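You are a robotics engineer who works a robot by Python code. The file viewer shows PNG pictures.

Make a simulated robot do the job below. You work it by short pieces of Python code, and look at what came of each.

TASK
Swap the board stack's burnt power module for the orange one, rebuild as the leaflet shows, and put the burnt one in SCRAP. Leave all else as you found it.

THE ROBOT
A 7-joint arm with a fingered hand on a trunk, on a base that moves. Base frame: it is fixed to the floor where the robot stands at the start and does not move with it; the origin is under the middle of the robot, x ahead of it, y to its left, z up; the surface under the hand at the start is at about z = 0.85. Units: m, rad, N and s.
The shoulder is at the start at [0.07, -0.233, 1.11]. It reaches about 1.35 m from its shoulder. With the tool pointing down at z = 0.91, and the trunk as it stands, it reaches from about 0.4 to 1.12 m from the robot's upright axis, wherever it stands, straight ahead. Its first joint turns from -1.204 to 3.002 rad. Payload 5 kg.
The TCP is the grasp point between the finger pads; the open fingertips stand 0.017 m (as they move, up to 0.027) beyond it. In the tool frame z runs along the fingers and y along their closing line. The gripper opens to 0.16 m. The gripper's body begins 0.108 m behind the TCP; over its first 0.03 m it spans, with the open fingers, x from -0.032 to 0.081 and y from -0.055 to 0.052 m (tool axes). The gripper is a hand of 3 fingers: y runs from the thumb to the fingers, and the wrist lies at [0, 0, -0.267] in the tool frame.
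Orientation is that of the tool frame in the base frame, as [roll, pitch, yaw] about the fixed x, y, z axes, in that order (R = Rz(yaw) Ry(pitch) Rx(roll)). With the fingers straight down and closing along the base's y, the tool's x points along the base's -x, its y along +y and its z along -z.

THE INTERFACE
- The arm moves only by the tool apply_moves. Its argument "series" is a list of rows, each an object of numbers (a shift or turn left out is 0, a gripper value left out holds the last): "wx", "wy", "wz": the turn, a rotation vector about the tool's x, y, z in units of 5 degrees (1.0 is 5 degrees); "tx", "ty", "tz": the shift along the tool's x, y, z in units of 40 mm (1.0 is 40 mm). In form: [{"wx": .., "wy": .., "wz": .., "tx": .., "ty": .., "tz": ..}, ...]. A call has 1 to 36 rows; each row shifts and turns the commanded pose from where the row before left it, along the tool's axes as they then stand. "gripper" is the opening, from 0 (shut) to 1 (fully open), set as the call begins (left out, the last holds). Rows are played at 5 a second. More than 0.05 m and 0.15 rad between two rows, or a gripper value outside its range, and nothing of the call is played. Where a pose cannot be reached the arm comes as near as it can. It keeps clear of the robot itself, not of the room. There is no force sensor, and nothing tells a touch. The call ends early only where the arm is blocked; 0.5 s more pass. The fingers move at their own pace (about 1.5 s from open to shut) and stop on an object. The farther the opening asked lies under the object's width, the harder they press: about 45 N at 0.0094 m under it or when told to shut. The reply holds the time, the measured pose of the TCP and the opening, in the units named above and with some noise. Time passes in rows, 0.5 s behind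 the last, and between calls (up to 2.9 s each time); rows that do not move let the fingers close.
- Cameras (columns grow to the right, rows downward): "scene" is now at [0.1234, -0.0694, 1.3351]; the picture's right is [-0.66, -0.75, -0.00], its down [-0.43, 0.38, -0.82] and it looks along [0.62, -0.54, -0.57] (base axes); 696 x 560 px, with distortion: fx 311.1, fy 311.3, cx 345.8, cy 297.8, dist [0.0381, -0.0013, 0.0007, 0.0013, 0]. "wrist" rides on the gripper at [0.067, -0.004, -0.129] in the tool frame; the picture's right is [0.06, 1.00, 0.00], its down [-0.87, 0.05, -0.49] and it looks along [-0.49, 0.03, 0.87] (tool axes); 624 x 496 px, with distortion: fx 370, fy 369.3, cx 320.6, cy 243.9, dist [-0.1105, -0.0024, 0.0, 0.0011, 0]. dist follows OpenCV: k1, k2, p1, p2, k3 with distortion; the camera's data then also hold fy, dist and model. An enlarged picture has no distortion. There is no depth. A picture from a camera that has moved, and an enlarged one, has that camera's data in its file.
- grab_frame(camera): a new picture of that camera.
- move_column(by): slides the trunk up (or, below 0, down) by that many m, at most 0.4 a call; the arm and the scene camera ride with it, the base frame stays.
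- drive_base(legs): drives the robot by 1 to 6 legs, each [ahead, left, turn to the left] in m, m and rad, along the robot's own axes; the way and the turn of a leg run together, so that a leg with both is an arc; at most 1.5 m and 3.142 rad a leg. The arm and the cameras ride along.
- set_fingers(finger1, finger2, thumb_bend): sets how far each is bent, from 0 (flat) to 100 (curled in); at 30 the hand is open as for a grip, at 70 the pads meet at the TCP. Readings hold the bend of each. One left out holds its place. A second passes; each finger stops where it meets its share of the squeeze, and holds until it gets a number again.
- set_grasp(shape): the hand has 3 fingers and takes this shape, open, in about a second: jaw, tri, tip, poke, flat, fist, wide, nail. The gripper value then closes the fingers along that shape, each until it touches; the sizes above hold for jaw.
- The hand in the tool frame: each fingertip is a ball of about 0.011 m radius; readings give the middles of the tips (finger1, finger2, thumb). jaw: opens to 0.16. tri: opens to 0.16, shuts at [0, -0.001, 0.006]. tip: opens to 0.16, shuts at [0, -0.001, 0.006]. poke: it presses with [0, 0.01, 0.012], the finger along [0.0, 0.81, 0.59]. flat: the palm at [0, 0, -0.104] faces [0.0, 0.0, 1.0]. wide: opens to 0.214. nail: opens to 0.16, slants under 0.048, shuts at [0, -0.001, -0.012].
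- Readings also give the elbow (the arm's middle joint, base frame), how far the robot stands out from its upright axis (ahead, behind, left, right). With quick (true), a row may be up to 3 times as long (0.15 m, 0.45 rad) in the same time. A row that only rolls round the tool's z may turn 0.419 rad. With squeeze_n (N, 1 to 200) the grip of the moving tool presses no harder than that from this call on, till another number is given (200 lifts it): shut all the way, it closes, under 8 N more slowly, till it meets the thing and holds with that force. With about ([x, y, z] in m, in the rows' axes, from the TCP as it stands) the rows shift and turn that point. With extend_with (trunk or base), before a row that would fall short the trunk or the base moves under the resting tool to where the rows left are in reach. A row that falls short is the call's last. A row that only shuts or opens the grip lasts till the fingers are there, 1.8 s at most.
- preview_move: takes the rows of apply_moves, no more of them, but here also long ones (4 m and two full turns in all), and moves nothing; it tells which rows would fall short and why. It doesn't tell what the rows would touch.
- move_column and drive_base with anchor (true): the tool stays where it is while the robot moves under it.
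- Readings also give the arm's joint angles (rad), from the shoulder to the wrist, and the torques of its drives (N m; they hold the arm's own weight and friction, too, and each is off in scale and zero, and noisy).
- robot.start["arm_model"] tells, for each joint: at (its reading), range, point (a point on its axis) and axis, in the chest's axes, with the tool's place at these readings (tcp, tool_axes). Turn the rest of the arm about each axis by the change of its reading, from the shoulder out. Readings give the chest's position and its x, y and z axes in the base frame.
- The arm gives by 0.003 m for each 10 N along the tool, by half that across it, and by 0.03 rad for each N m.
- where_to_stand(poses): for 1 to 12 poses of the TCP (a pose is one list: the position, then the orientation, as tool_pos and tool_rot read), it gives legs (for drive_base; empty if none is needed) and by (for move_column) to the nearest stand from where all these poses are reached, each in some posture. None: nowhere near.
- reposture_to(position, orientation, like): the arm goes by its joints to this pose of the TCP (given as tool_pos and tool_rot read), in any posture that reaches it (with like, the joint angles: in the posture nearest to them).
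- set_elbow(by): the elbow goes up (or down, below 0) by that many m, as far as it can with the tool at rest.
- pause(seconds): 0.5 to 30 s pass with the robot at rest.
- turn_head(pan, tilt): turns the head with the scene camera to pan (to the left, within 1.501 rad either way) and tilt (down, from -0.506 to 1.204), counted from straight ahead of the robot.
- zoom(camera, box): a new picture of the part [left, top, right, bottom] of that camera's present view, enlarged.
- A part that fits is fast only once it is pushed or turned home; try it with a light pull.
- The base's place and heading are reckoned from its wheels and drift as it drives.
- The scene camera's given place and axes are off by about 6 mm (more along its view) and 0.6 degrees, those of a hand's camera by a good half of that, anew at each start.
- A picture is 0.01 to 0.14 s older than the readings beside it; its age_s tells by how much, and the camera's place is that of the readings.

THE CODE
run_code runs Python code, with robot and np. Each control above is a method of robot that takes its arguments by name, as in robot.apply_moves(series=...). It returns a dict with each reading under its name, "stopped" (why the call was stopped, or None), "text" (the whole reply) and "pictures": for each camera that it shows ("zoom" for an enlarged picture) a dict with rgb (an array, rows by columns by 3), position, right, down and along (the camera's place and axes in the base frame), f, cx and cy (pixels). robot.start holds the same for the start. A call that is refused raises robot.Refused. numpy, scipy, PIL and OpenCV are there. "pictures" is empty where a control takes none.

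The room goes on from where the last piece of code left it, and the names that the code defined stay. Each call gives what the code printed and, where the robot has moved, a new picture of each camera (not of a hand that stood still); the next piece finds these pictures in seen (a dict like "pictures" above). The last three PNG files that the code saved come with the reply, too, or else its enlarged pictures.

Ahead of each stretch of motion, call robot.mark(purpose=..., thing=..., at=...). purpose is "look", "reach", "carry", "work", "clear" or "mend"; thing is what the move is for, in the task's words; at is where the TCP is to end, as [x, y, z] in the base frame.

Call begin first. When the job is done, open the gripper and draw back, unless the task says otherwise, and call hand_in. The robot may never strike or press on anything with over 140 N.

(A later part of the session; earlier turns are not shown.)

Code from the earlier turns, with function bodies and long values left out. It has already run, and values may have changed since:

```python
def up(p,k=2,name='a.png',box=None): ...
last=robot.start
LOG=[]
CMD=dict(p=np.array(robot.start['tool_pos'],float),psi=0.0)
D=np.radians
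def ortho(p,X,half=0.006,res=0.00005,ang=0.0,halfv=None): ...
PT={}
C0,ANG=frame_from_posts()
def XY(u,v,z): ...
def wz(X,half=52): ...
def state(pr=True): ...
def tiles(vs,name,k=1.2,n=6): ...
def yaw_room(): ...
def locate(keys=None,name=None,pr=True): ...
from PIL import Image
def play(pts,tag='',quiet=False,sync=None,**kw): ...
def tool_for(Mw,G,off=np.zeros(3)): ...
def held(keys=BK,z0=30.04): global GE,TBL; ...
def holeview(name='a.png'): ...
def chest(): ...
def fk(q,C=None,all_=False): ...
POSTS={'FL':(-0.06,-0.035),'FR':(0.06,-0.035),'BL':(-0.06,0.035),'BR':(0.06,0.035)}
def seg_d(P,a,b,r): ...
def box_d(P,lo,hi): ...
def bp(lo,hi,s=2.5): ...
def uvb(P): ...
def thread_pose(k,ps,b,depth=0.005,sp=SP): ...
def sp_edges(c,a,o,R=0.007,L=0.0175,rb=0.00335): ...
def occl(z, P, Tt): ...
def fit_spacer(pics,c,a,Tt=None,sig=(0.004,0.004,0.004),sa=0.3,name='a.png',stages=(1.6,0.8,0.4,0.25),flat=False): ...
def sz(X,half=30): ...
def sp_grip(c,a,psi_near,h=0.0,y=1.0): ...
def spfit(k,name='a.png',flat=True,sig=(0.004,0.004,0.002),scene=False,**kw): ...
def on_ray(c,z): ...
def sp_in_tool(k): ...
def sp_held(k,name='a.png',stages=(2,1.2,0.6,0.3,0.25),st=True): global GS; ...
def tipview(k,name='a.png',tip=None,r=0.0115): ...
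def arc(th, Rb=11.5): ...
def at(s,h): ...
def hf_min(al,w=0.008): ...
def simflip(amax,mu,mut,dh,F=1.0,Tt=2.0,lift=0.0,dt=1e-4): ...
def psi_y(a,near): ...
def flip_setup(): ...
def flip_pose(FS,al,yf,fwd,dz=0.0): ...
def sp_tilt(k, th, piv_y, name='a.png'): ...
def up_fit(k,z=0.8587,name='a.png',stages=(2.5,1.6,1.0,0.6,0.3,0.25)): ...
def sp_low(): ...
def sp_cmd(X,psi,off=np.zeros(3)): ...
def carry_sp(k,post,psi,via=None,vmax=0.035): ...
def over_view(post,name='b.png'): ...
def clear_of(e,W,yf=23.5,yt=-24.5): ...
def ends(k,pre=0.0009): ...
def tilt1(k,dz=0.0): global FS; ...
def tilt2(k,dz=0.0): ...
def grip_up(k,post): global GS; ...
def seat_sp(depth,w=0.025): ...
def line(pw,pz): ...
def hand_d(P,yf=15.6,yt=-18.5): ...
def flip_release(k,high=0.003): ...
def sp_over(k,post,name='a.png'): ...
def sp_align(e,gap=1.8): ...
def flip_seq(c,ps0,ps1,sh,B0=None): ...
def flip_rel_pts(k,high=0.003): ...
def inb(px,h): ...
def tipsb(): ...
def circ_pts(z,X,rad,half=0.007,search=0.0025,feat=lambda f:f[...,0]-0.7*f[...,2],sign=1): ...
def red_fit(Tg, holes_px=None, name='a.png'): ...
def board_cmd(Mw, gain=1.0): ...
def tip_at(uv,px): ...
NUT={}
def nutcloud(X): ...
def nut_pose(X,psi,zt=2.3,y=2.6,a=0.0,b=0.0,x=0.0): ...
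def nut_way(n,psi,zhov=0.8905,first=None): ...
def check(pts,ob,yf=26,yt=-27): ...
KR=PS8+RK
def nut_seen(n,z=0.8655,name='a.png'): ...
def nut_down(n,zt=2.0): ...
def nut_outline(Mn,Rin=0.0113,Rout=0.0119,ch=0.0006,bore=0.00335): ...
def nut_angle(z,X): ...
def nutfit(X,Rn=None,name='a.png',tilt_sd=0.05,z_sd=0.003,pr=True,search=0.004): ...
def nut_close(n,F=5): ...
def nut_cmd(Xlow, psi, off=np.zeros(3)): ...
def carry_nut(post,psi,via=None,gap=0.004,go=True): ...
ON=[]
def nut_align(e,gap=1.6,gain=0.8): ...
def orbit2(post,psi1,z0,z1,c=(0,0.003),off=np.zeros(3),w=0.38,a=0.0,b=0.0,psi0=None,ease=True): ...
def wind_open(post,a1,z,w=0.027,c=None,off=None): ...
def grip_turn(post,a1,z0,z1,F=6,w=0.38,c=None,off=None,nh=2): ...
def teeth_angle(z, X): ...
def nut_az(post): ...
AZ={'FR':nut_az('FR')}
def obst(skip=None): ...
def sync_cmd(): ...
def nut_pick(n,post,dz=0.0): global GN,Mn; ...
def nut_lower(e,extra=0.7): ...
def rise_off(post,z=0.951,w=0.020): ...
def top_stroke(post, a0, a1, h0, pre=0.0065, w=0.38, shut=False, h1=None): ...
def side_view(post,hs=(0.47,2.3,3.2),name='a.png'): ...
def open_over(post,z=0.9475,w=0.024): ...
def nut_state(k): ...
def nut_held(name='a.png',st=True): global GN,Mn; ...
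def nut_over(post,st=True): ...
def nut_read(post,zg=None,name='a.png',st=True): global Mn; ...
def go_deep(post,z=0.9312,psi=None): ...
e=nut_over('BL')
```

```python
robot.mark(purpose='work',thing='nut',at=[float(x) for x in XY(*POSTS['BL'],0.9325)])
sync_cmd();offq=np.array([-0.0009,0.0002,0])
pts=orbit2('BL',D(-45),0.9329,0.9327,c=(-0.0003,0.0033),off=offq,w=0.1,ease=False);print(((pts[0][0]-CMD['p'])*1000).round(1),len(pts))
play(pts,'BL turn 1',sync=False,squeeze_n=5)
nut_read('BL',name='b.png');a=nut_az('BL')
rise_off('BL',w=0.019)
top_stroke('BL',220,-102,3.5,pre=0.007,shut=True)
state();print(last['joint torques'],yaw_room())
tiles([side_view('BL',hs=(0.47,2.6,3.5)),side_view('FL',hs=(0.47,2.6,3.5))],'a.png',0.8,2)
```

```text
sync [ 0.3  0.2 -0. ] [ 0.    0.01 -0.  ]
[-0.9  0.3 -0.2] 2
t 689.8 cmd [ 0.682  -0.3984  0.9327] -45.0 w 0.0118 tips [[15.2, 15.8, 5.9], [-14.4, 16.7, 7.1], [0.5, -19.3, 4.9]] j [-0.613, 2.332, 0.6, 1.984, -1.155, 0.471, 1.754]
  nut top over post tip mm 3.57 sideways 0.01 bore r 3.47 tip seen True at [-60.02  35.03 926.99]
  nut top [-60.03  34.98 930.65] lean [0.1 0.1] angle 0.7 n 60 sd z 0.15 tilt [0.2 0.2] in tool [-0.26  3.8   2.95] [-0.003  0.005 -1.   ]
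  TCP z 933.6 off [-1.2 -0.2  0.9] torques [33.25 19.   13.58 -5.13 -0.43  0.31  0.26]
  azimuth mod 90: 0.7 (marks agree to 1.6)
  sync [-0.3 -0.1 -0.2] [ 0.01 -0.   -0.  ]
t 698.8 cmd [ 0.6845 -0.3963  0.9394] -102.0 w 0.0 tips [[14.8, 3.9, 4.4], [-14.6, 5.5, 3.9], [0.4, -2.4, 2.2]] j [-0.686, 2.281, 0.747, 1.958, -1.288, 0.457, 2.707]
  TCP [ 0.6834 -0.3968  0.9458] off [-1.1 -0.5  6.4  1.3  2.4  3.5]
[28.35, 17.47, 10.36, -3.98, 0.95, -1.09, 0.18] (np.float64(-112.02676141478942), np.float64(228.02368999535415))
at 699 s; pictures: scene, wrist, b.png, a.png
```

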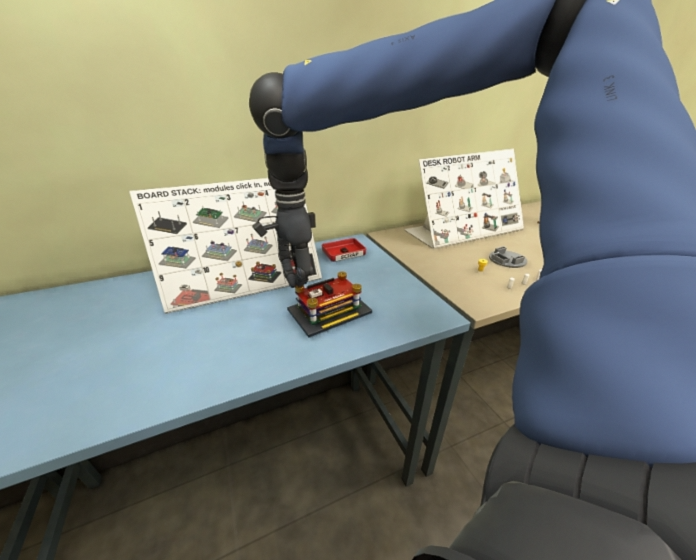

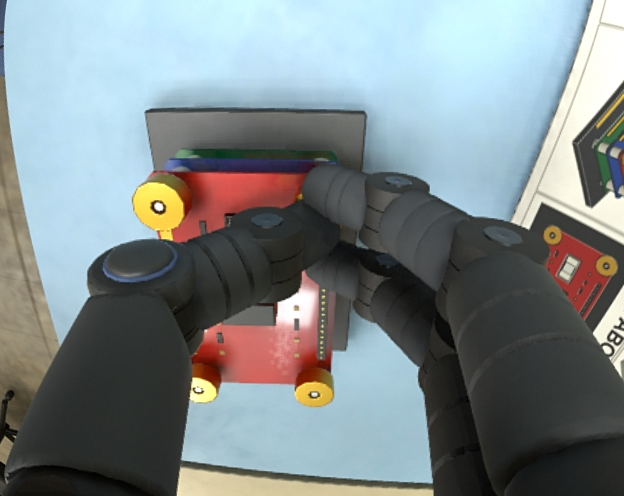

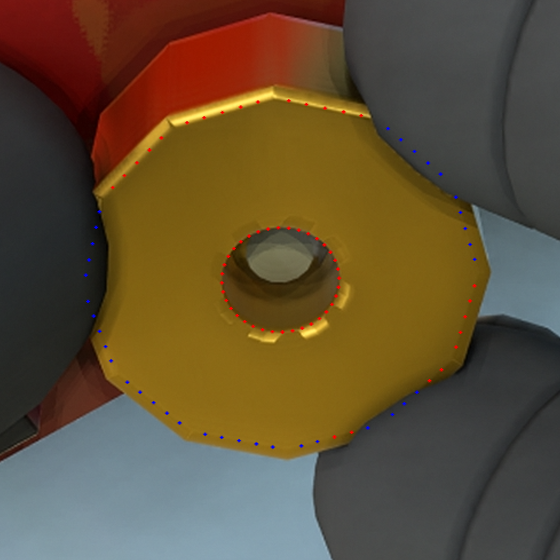

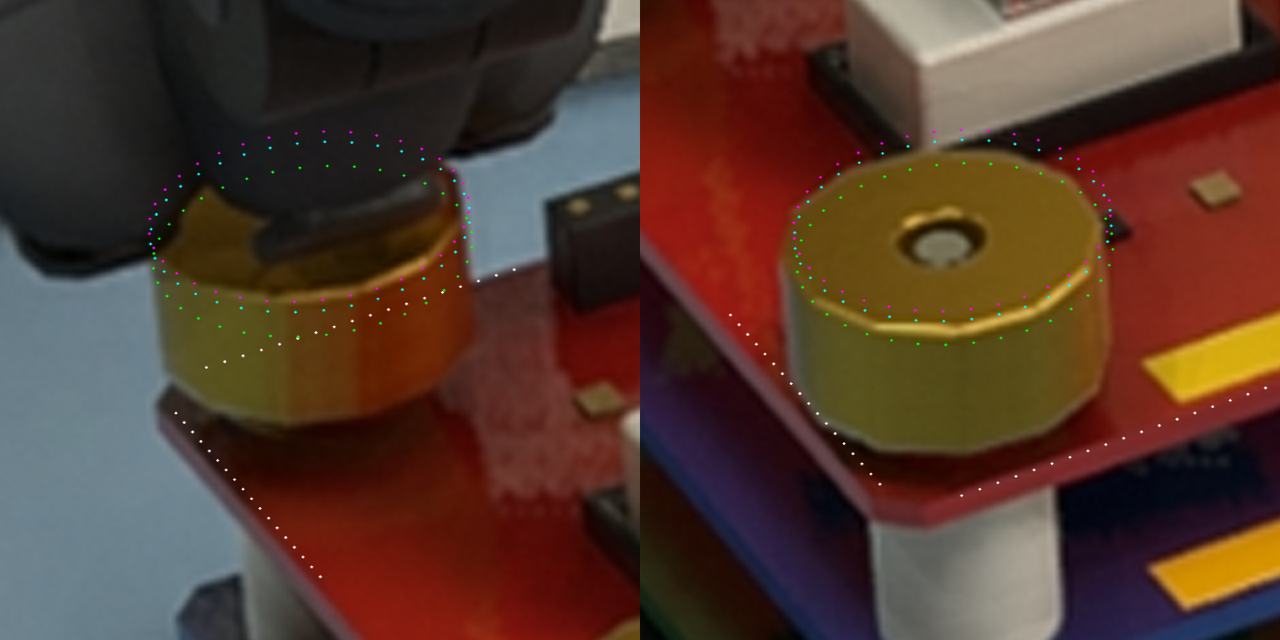

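```python
top_stroke('BL',220,-102,2.7,pre=0.0075)
state();print(last['joint torques'])
tiles([side_view('BL',hs=(0.47,2.6,3.5))],'a.png',0.8,1)
```

```text
sync [-0.4 -0.  -0.3] [-0.07 -0.    0.  ]
t 706.5 cmd [ 0.6845 -0.3963  0.9381] -102.0 w 0.0 tips [[15.5, 2.6, 5.7], [-13.5, 6.4, 5.3], [0.4, -2.4, 2.2]] j [-0.679, 2.292, 0.731, 1.955, -1.276, 0.464, 2.712]
  TCP [ 0.6848 -0.3966  0.9449] off [ 0.3 -0.3  6.8  3.8  5.3 -0.1]
[26.47, 17.44, 8.66, -1.58, 0.92, -0.2, 0.19]
at 707 s; pictures: scene, wrist, a.png
```

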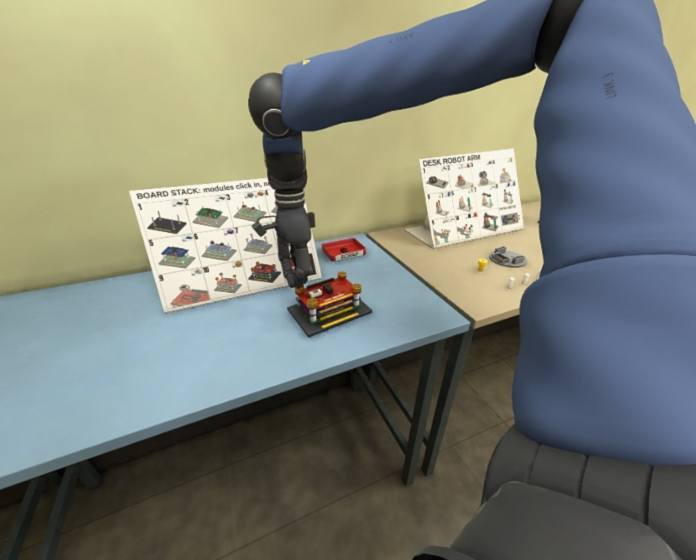

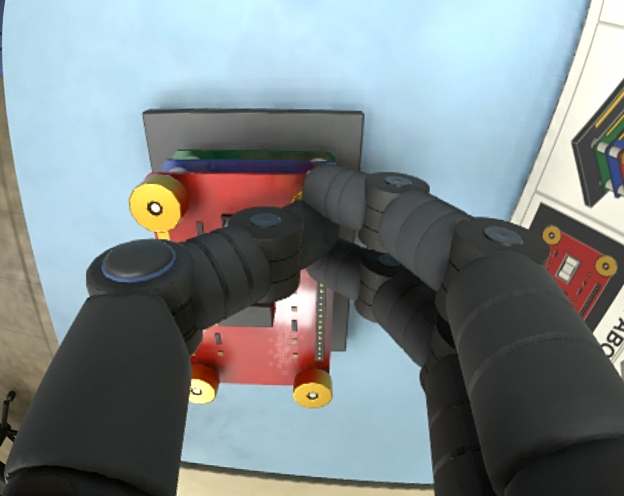

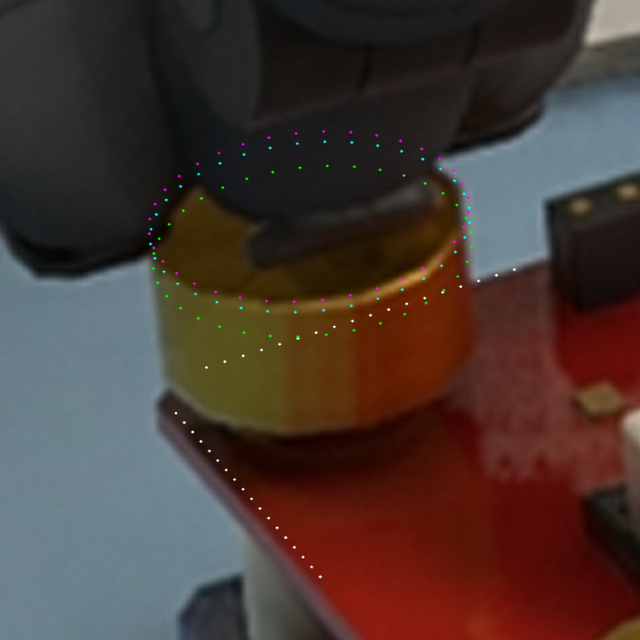

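```python
top_stroke('BL',220,-102,1.85,pre=0.0075)
top_stroke('BL',215,-36,0.98,pre=0.008,w=0.33)
open_over('BL',w=0.021)
nut_read('BL');a=nut_az('BL')
```

```text
sync [ 0.3 -0.7 -0.3] [-0.11 -0.01  0.01]
t 714.4 cmd [ 0.6845 -0.3963  0.9373] -102.0 w 0.0 tips [[15.5, 2.6, 5.7], [-14.5, 5.3, 4.8], [-0.6, -3.5, 1.6]] j [-0.682, 2.293, 0.73, 1.953, -1.272, 0.461, 2.709]
  sync [ 0.2  0.8 -0.6] [-0.02  0.02 -0.02]
t 721.8 cmd [ 0.6845 -0.3963  0.9363] -36.0 w 0.0 tips [[14.9, 3.3, 4.5], [-14.7, 4.3, 3.7], [0.4, -2.2, 2.2]] j [-0.66, 2.304, 0.696, 1.963, -1.243, 0.464, 1.567]
  sync [0.4 0.  0.4] [-0.07 -0.02 -0.02]
t 724.2 cmd [ 0.683  -0.3983  0.9475] -36.1 w 0.0212 tips [[15.9, 20.7, 5.1], [-14.8, 20.4, 5.4], [-0.3, -21.6, 5.0]] j [-0.648, 2.302, 0.693, 1.963, -1.25, 0.476, 1.566]
  nut top over post tip mm 0.59 sideways 0.02 bore r 3.37 tip seen True at [-60.01  35.01 926.99]
  nut top [-60.03  34.93 927.79] lean [0.4 0.4] angle 9.9 n 74 sd z 0.18 tilt [0.3 0.3] in tool [-0.31  3.07 20.65] [-0.006 -0.002 -1.   ]
  TCP z 948.4 off [-1.5 -0.1  0.9] torques [34.38 20.29 13.74 -7.55  0.01 -0.08  0.07]
  azimuth mod 90: 69.9 (marks agree to 0.1)
at 724 s; pictures: scene, wrist, a.png
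```

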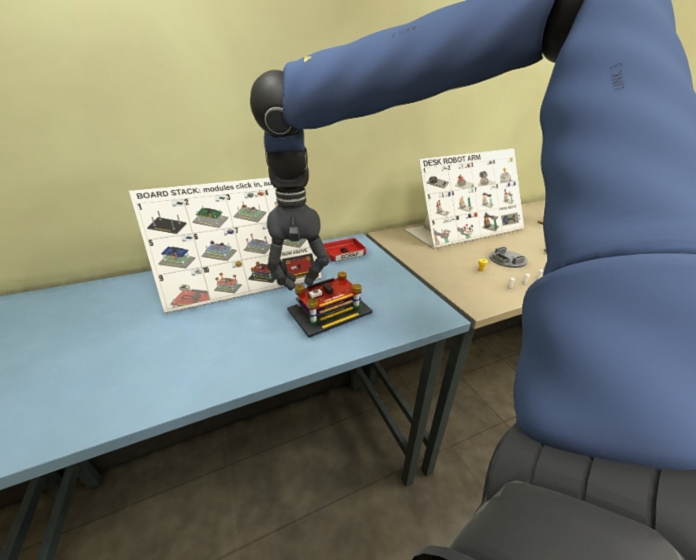

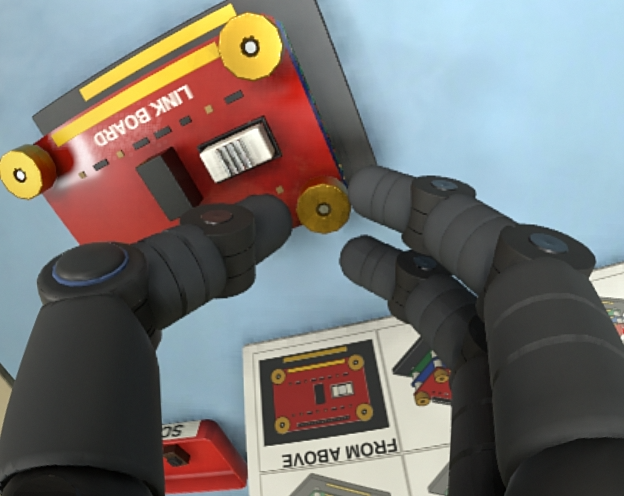

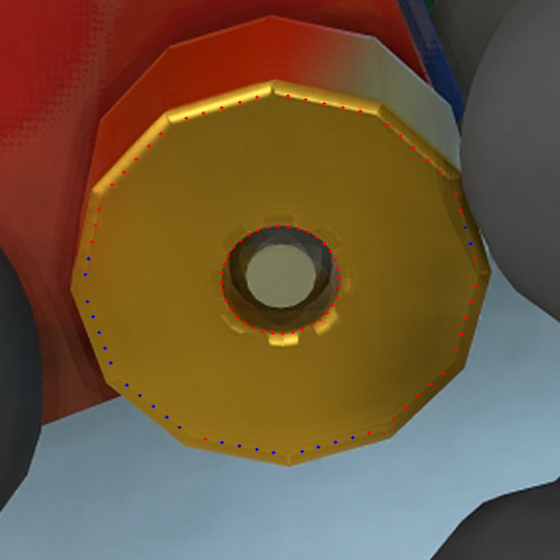

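```python
AZ['BL']=69.9;ON.append('nBL');NUT['nBL']=XY(*POSTS['BL'],0.9276)
ims=[]
for p_ in ('FR','FL','BL'):
    print(p_)
    try:
        r_,_=nut_state('p'+p_);Mn=nutfit(XY(*POSTS[p_],0.9276),name='n.png',tilt_sd=0.003,z_sd=0.0003,search=0.002);nut_az(p_);ims.append(np.array(Image.open('n.png').convert('RGB')))
    except Exception as ex: print(ex)
tiles(ims,'a.png',0.8,3)
up(sz(XY(0,0,0.9),58),1.8,'b.png')
```

```text
FR
  nut top over post tip mm 0.60 sideways 0.00 bore r 3.38 tip seen True at [ 59.99 -35.01 926.99]
  nut top [ 59.43 -35.04 928.11] lean [ 0.3 -0.4] angle 12.2 n 83 sd z 0.24 tilt [0.1 0.1] in tool [   9.24 -135.04   20.33] [ 0.008 -0.007 -1.   ]
  azimuth mod 90: 42.2 (marks agree to 0.8)
FL
  nut top over post tip mm 0.67 sideways -0.01 bore r 3.40 tip seen True at [-60.04 -34.95 926.99]
  nut top [-60.27 -34.92 929.38] lean [-1.2  5.9] angle 9.2 n 86 sd z 0.11 tilt [0.6 0.2] in tool [ 62.37 -27.78  19.3 ] [-0.079  0.065 -0.995]
  azimuth mod 90: 9.2 (marks agree to 0.6)
BL
  nut top over post tip mm 0.59 sideways 0.02 bore r 3.37 tip seen True at [-60.01  35.01 926.99]
  nut top [-60.01  34.94 927.78] lean [0.4 0.2] angle 9.8 n 73 sd z 0.16 tilt [0.2 0.3] in tool [-0.32  3.05 20.66] [-0.002 -0.004 -1.   ]
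  azimuth mod 90: 69.8 (marks agree to 0.0)
at 724 s; pictures: n.png, a.png, b.png
```

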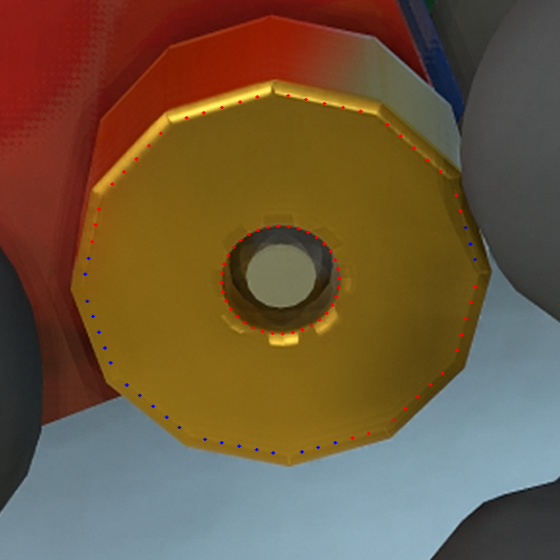

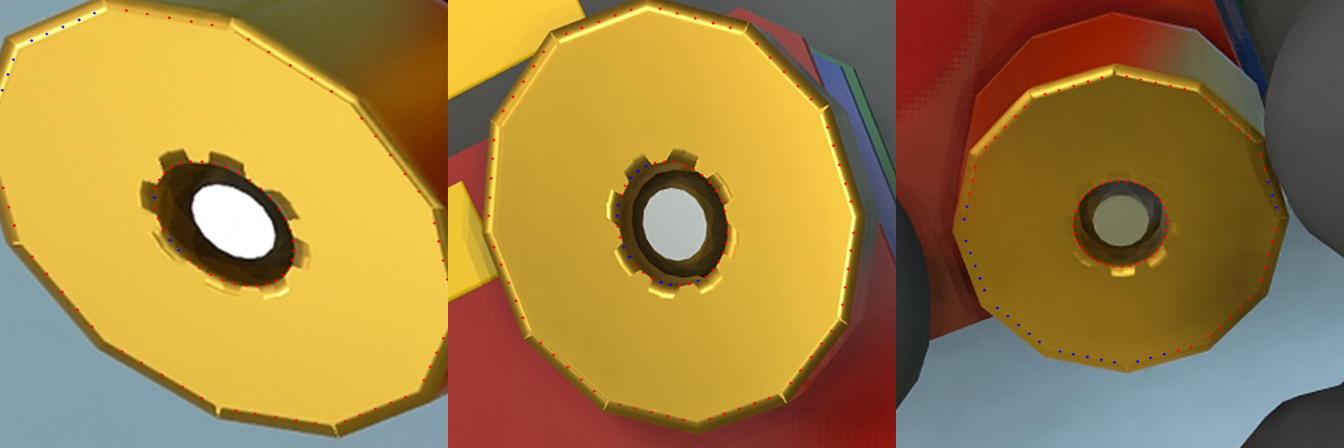

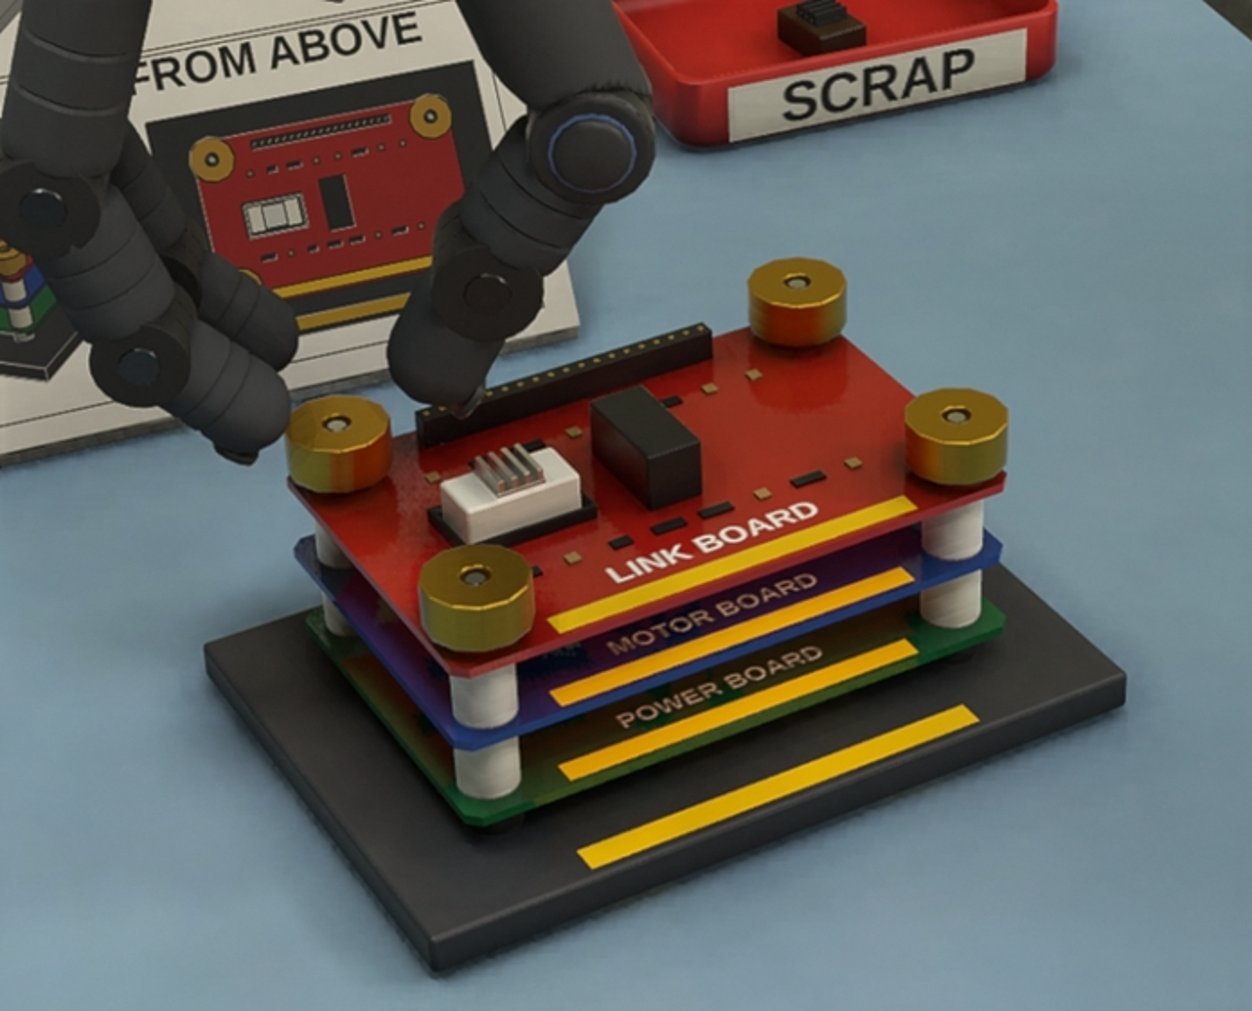

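```python
ims=[]
for p_ in ('BR','FR','FL','BL'):
    X=XY(*POSTS[p_],0.9276);z=sz(X,58)
    im=np.mean([ortho(sz(X,58),X,0.016,res=0.00008,ang=ANG)[0].astype(float) for i in range(4)],0);im=np.clip(im*1.6,0,255).astype(np.uint8)
    ims.append(im)
tiles(ims,'a.png',1.5,2)
# the hand camera's earlier view of the back right nut, from over the back left post
print([(i,LOG[i]['tag']) for i in range(len(LOG)-10,len(LOG))])
```

```text
[(317, 'nut align'), (318, 'nut down'), (319, 'BL turn 1'), (320, 'BL rise'), (321, 'BL top stroke'), (322, 'BL top stroke'), (323, 'BL top stroke'), (324, 'BL top stroke'), (325, 'BL lift'), (326, 'BL open')]
at 724 s; pictures: a.png
```

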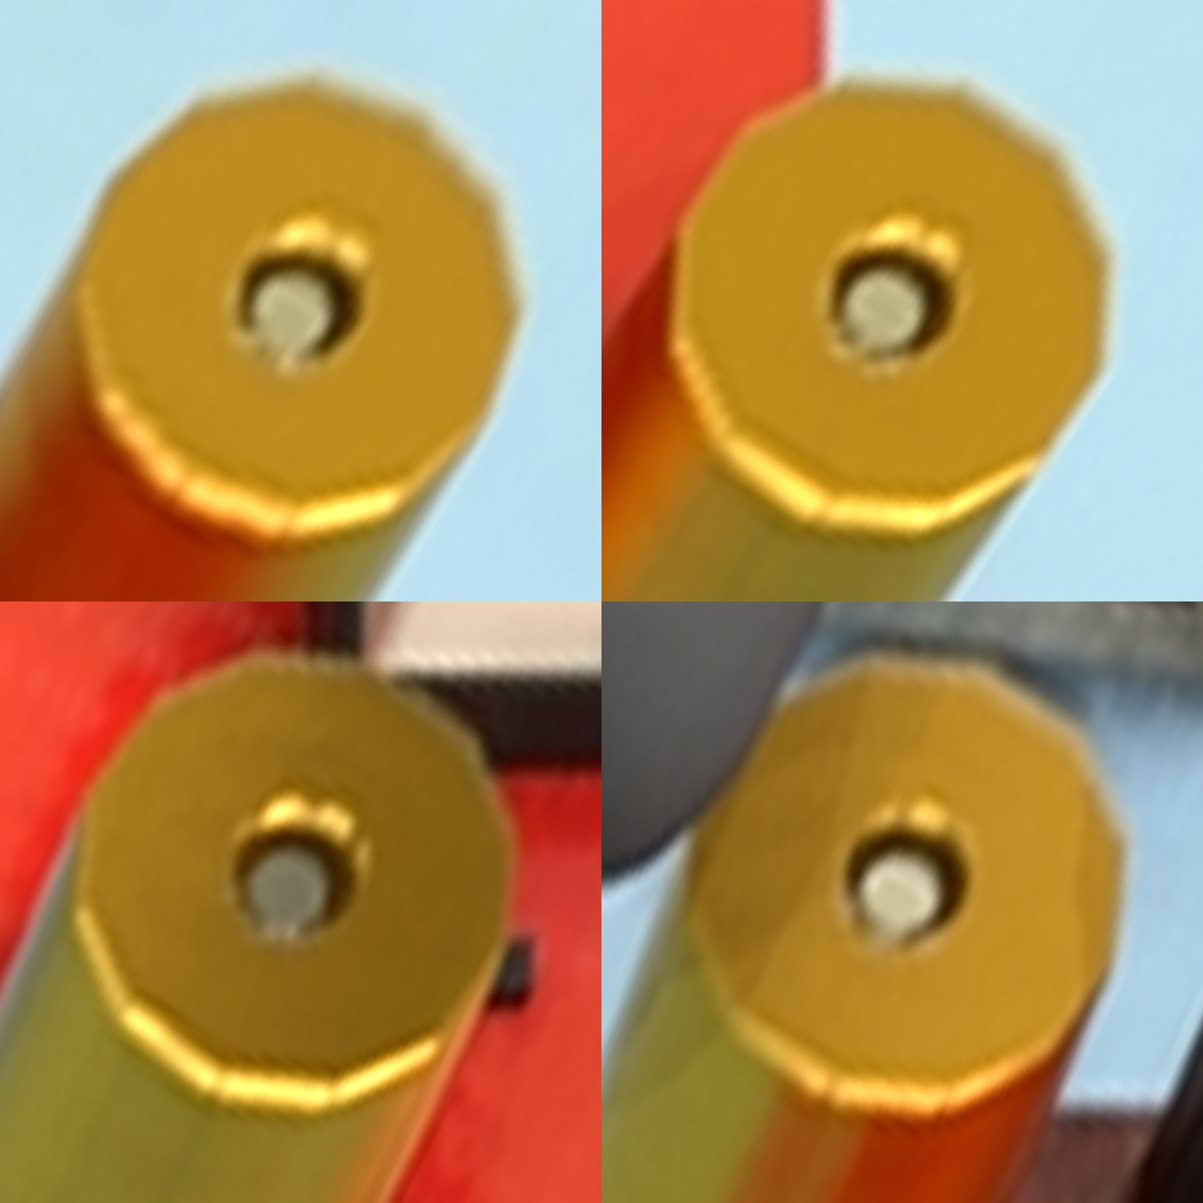

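```python
def firm(post,a1,pre=0.012,shut=False):
    zc=0.9276+0.0168;c=(0,0);a0=CMD['psi']
    pts=(orbit2(post,a0,CMD['p'][2]+0.001,CMD['p'][2]+0.001,c=c,off=offq)*3 if shut else [])+[orbit2(post,a0,z,z,c=c,off=offq)[0] for z in (zc-pre*0.2,zc-pre*0.7,zc-pre)]+orbit2(post,D(a1),zc-pre,zc-pre,c=c,off=offq,w=0.2)
    pts+=[orbit2(post,D(a1),z,z,c=c,off=offq,psi0=D(a1))[0] for z in (zc-pre*0.6,zc-0.001,zc+0.006)]
    play(pts,post+' firm',sync=False,**(dict(gripper=0.0,squeeze_n=30) if shut else {}))
def scene_angles(ps=('BR','FR','FL','BL'),name='a.png'):
    ims=[]
    for p_ in ps:
        X=XY(*POSTS[p_],0.9276)
        im=np.mean([ortho(sz(X,58),X,0.016,res=0.00008,ang=ANG)[0].astype(float) for i in range(3)],0);ims.append(np.clip(im*1.6,0,255).astype(np.uint8))
    tiles(ims,name,1.5,2)
robot.mark(purpose='work',thing='nut',at=[float(x) for x in XY(*POSTS['BL'],0.944)])
sync_cmd();firm('BL',-96,shut=True)
state();locate(KR)
scene_angles(('BL','FL'))
```

```text
sync [-0.  -0.4 -0.8] [0.   0.   0.02]
t 727.8 cmd [ 0.6845 -0.3963  0.9504] -96.0 w 0.0 tips [[14.9, 9.5, 5.7], [-14.4, 7.9, 6.8], [0.4, -11.5, 4.3]] j [-0.651, 2.3, 0.7, 1.967, -1.253, 0.473, 2.615]
  TCP [ 0.6828 -0.3971  0.9472] off [-1.7 -0.8 -3.2  3.6  4.3  2.3]
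  feats pFL q0 (0 dropped) max 0.02 shift [ 2.2673  1.4911 -0.3794 -0.1391 -0.1107 -1.4669] {'r': [-0.7, -0.1, 1.9], 'b': [-0.1, 0.8, -0.3], 'g': [0.1, -0.2, 2.7]}
  TCP [ 0.685  -0.3956  0.9469] off [ 0.5  0.7 -3.5  3.5  4.2  0.8]
at 728 s; pictures: scene, wrist, a.png
```

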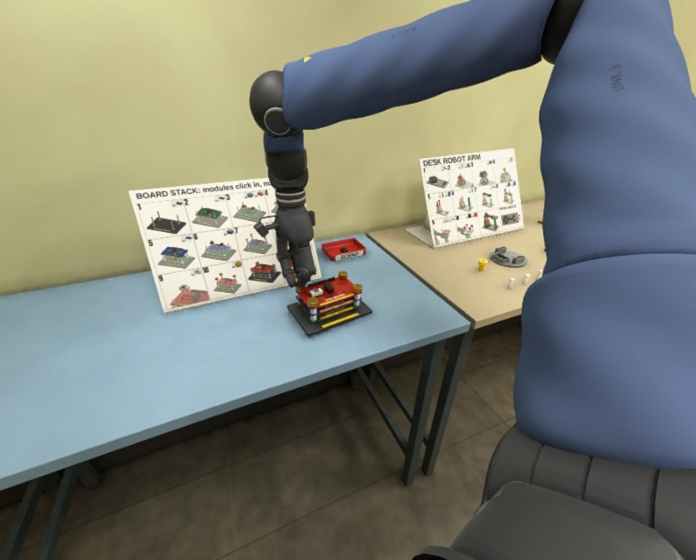

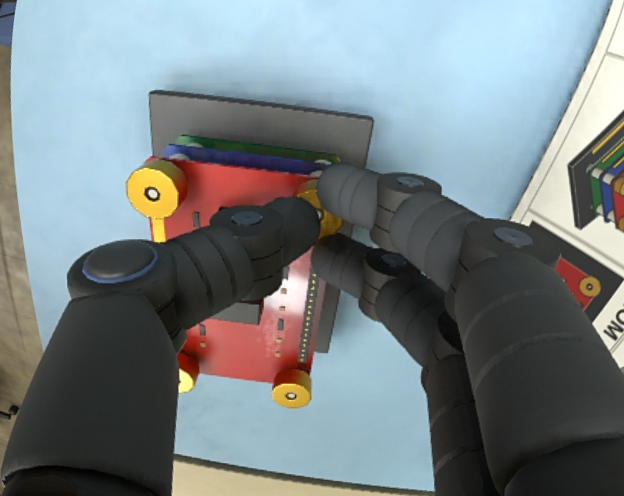

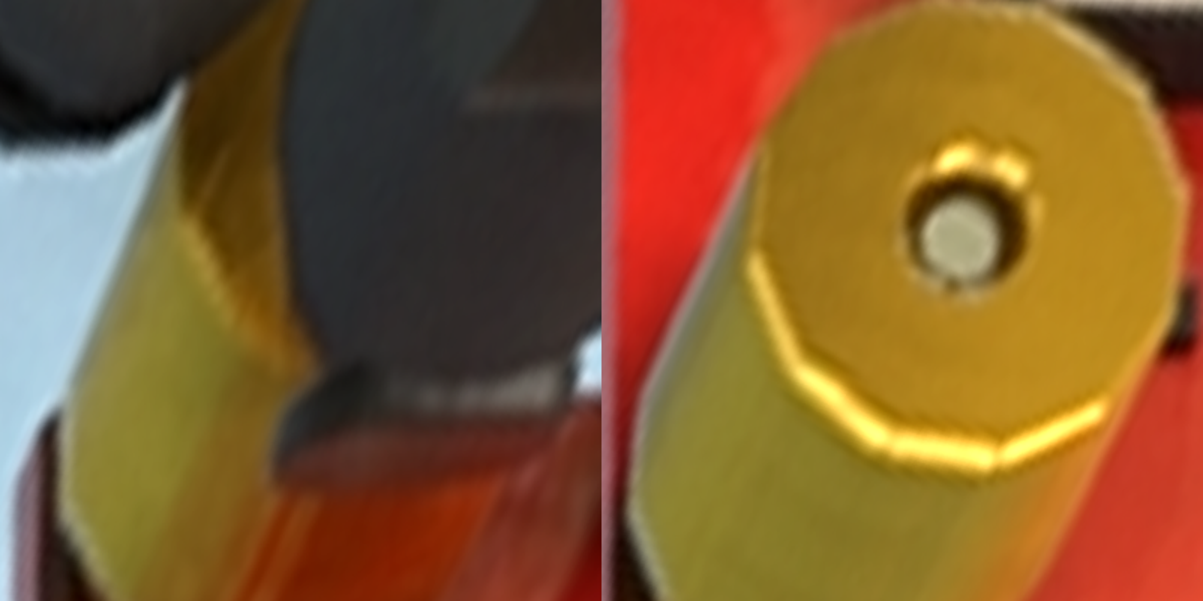

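```python
up(sz(XY(0,0,0.9),58),1.8,'b.png');up(wz(PT['pBL'],80),1.4,'a.png');print(last['joint torques'])
```

```text
[42.39, 21.89, 19.67, -9.22, 0.93, 0.04, 0.17]
at 728 s; pictures: b.png, a.png
```

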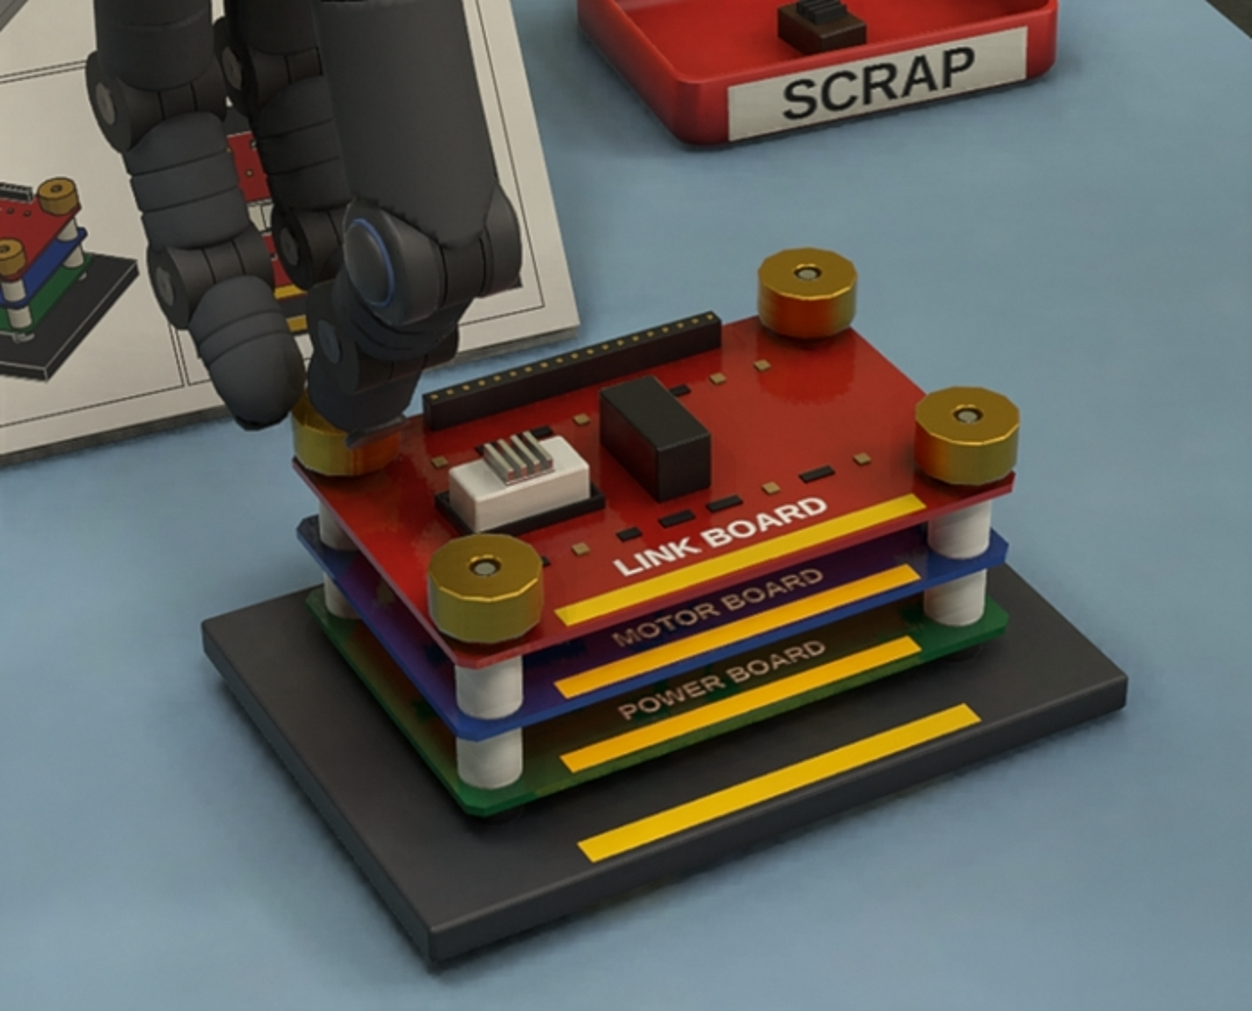

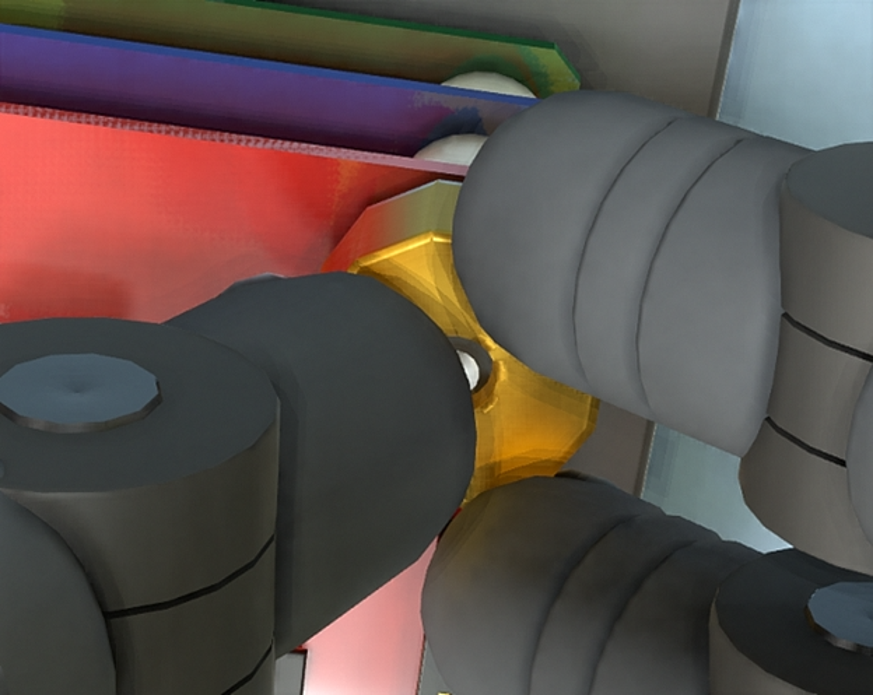

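```python
robot.mark(purpose='mend',thing='board stack',at=[float(x) for x in CMD['p']-[0,0,0.009]])
p0=CMD['p'].copy()
play([(p0-[0,0,d],CMD['psi']) for d in (0.0015,0.0035,0.0055,0.007,0.0085,0.0095)],'stack down',sync=False)
state();locate(KR);print(last['joint torques'])
up(sz(XY(0,0,0.9),58),1.8,'b.png')
```

```text
t 729.0 cmd [ 0.6845 -0.3963  0.9409] -96.0 w 0.0 tips [[15.2, 9.2, 6.4], [-14.6, 9.8, 7.8], [-0.5, -10.2, 3.2]] j [-0.66, 2.3, 0.698, 1.967, -1.244, 0.464, 2.618]
  TCP [ 0.6845 -0.3961  0.942 ] off [0.  0.2 1.1 2.8 3.1 1. ]
  feats pFL pBR q0 q3 q4 (0 dropped) max 0.04 shift [-1.5445  0.2441  0.2727  0.595   0.0653 11.2066] {'r': [-0.5, -0.2, 2.0], 'b': [-0.1, 0.8, -0.3], 'g': [0.1, -0.2, 2.7]}
  TCP [ 0.683  -0.3958  0.9422] off [-1.5  0.5  1.3  3.4  3.2 12.2]
[36.96, 18.52, 14.7, -5.34, -0.58, 0.11, 0.2]
at 729 s; pictures: scene, wrist, b.png
```

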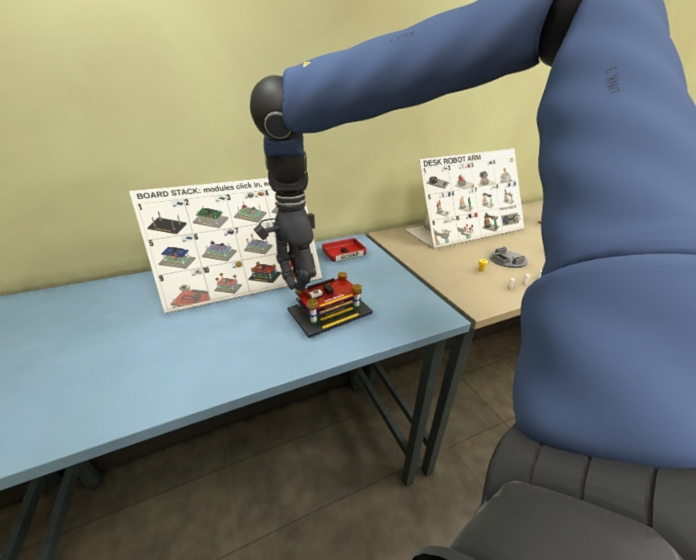

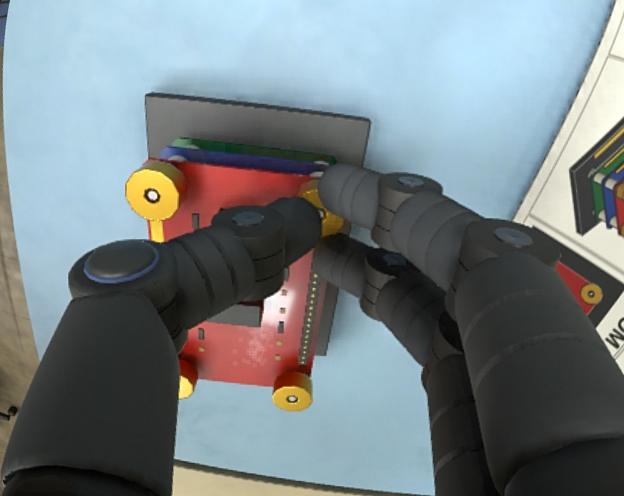

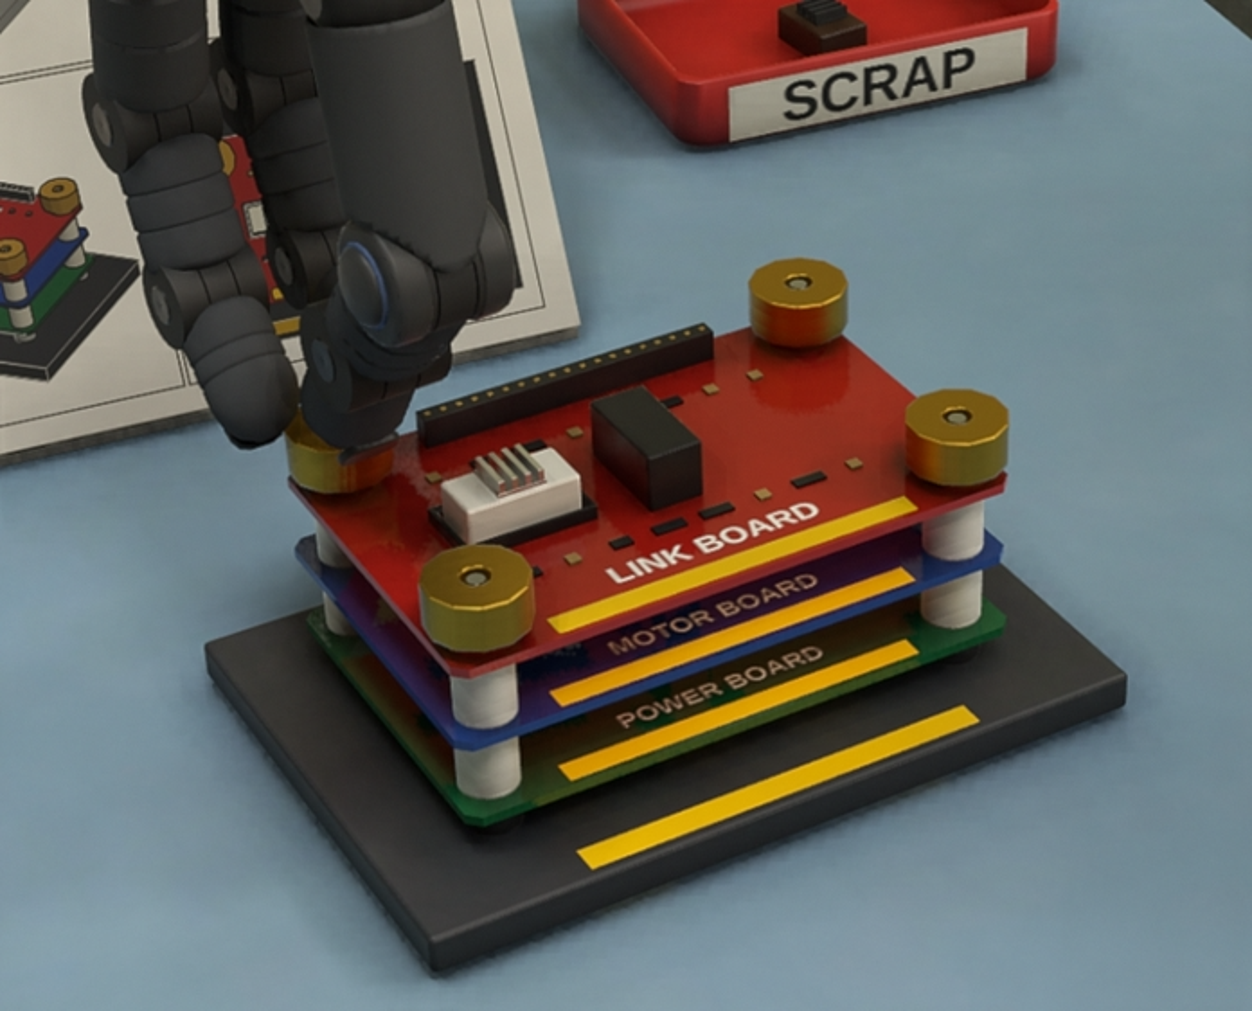

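```python
robot.mark(purpose='clear',thing='nut',at=[float(x) for x in CMD['p']+[0,0,0.011]])
p0=CMD['p'].copy()
play([(p0,CMD['psi'])]*2+[(p0+[0,0,d],CMD['psi']) for d in (0.001,0.005,0.011)],'BL let go',sync=False,gripper=0.021/0.16,squeeze_n=30)
nut_read('BL');a=nut_az('BL')
for p_ in ('FL','BR'):
    print(p_)
    try: r_,_=nut_state('p'+p_);Mn=nutfit(XY(*POSTS[p_],0.9276),name=None,tilt_sd=0.003,z_sd=0.0003,search=0.002);nut_az(p_)
    except Exception as ex: print(ex)
```

```text
t 731.2 cmd [ 0.6845 -0.3963  0.9519] -96.0 w 0.0207 tips [[15.1, 20.9, 6.1], [-14.4, 20.9, 6.0], [-0.4, -21.4, 4.7]] j [-0.651, 2.3, 0.707, 1.958, -1.262, 0.48, 2.611]
  nut top over post tip mm 0.59 sideways -0.01 bore r 3.40 tip seen True at [-60.01  35.03 926.99]
  nut top [-60.87  34.85 929.52] lean [-0.5  1.7] angle 14.9 n 88 sd z 0.15 tilt [0.2 0.2] in tool [ 1.13  1.44 23.55] [ 0.01   0.025 -1.   ]
  TCP z 953.1 off [-2.3  0.   1.2] torques [36.42 19.92 12.   -5.34  0.75 -0.01  0.07]
  azimuth mod 90: 14.9 (marks agree to 0.6)
FL
  nut top over post tip mm 0.65 sideways 0.00 bore r 3.40 tip seen True at [-59.98 -35.01 926.99]
  nut top [-60.91 -34.1  929.77] lean [-1.4  0.3] angle 9.5 n 83 sd z 0.15 tilt [0.2 0.2] in tool [  5.5  -67.36  23.66] [ 0.027  0.001 -1.   ]
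  azimuth mod 90: 9.5 (marks agree to 0.6)
BR
  nut top over post tip mm 0.59 sideways -0.00 bore r 3.39 tip seen True at [ 59.94  35.01 926.99]
  nut top [ 60.6  35.  927. ] lean [0.1 0.2] angle -2.9 n 90 sd z 0.15 tilt [0.1 0.1] in tool [-120.12   -6.03   25.81] [ 0.    -0.002 -1.   ]
  azimuth mod 90: 87.1 (marks agree to 0.9)
at 731 s; pictures: scene, wrist, a.png
```

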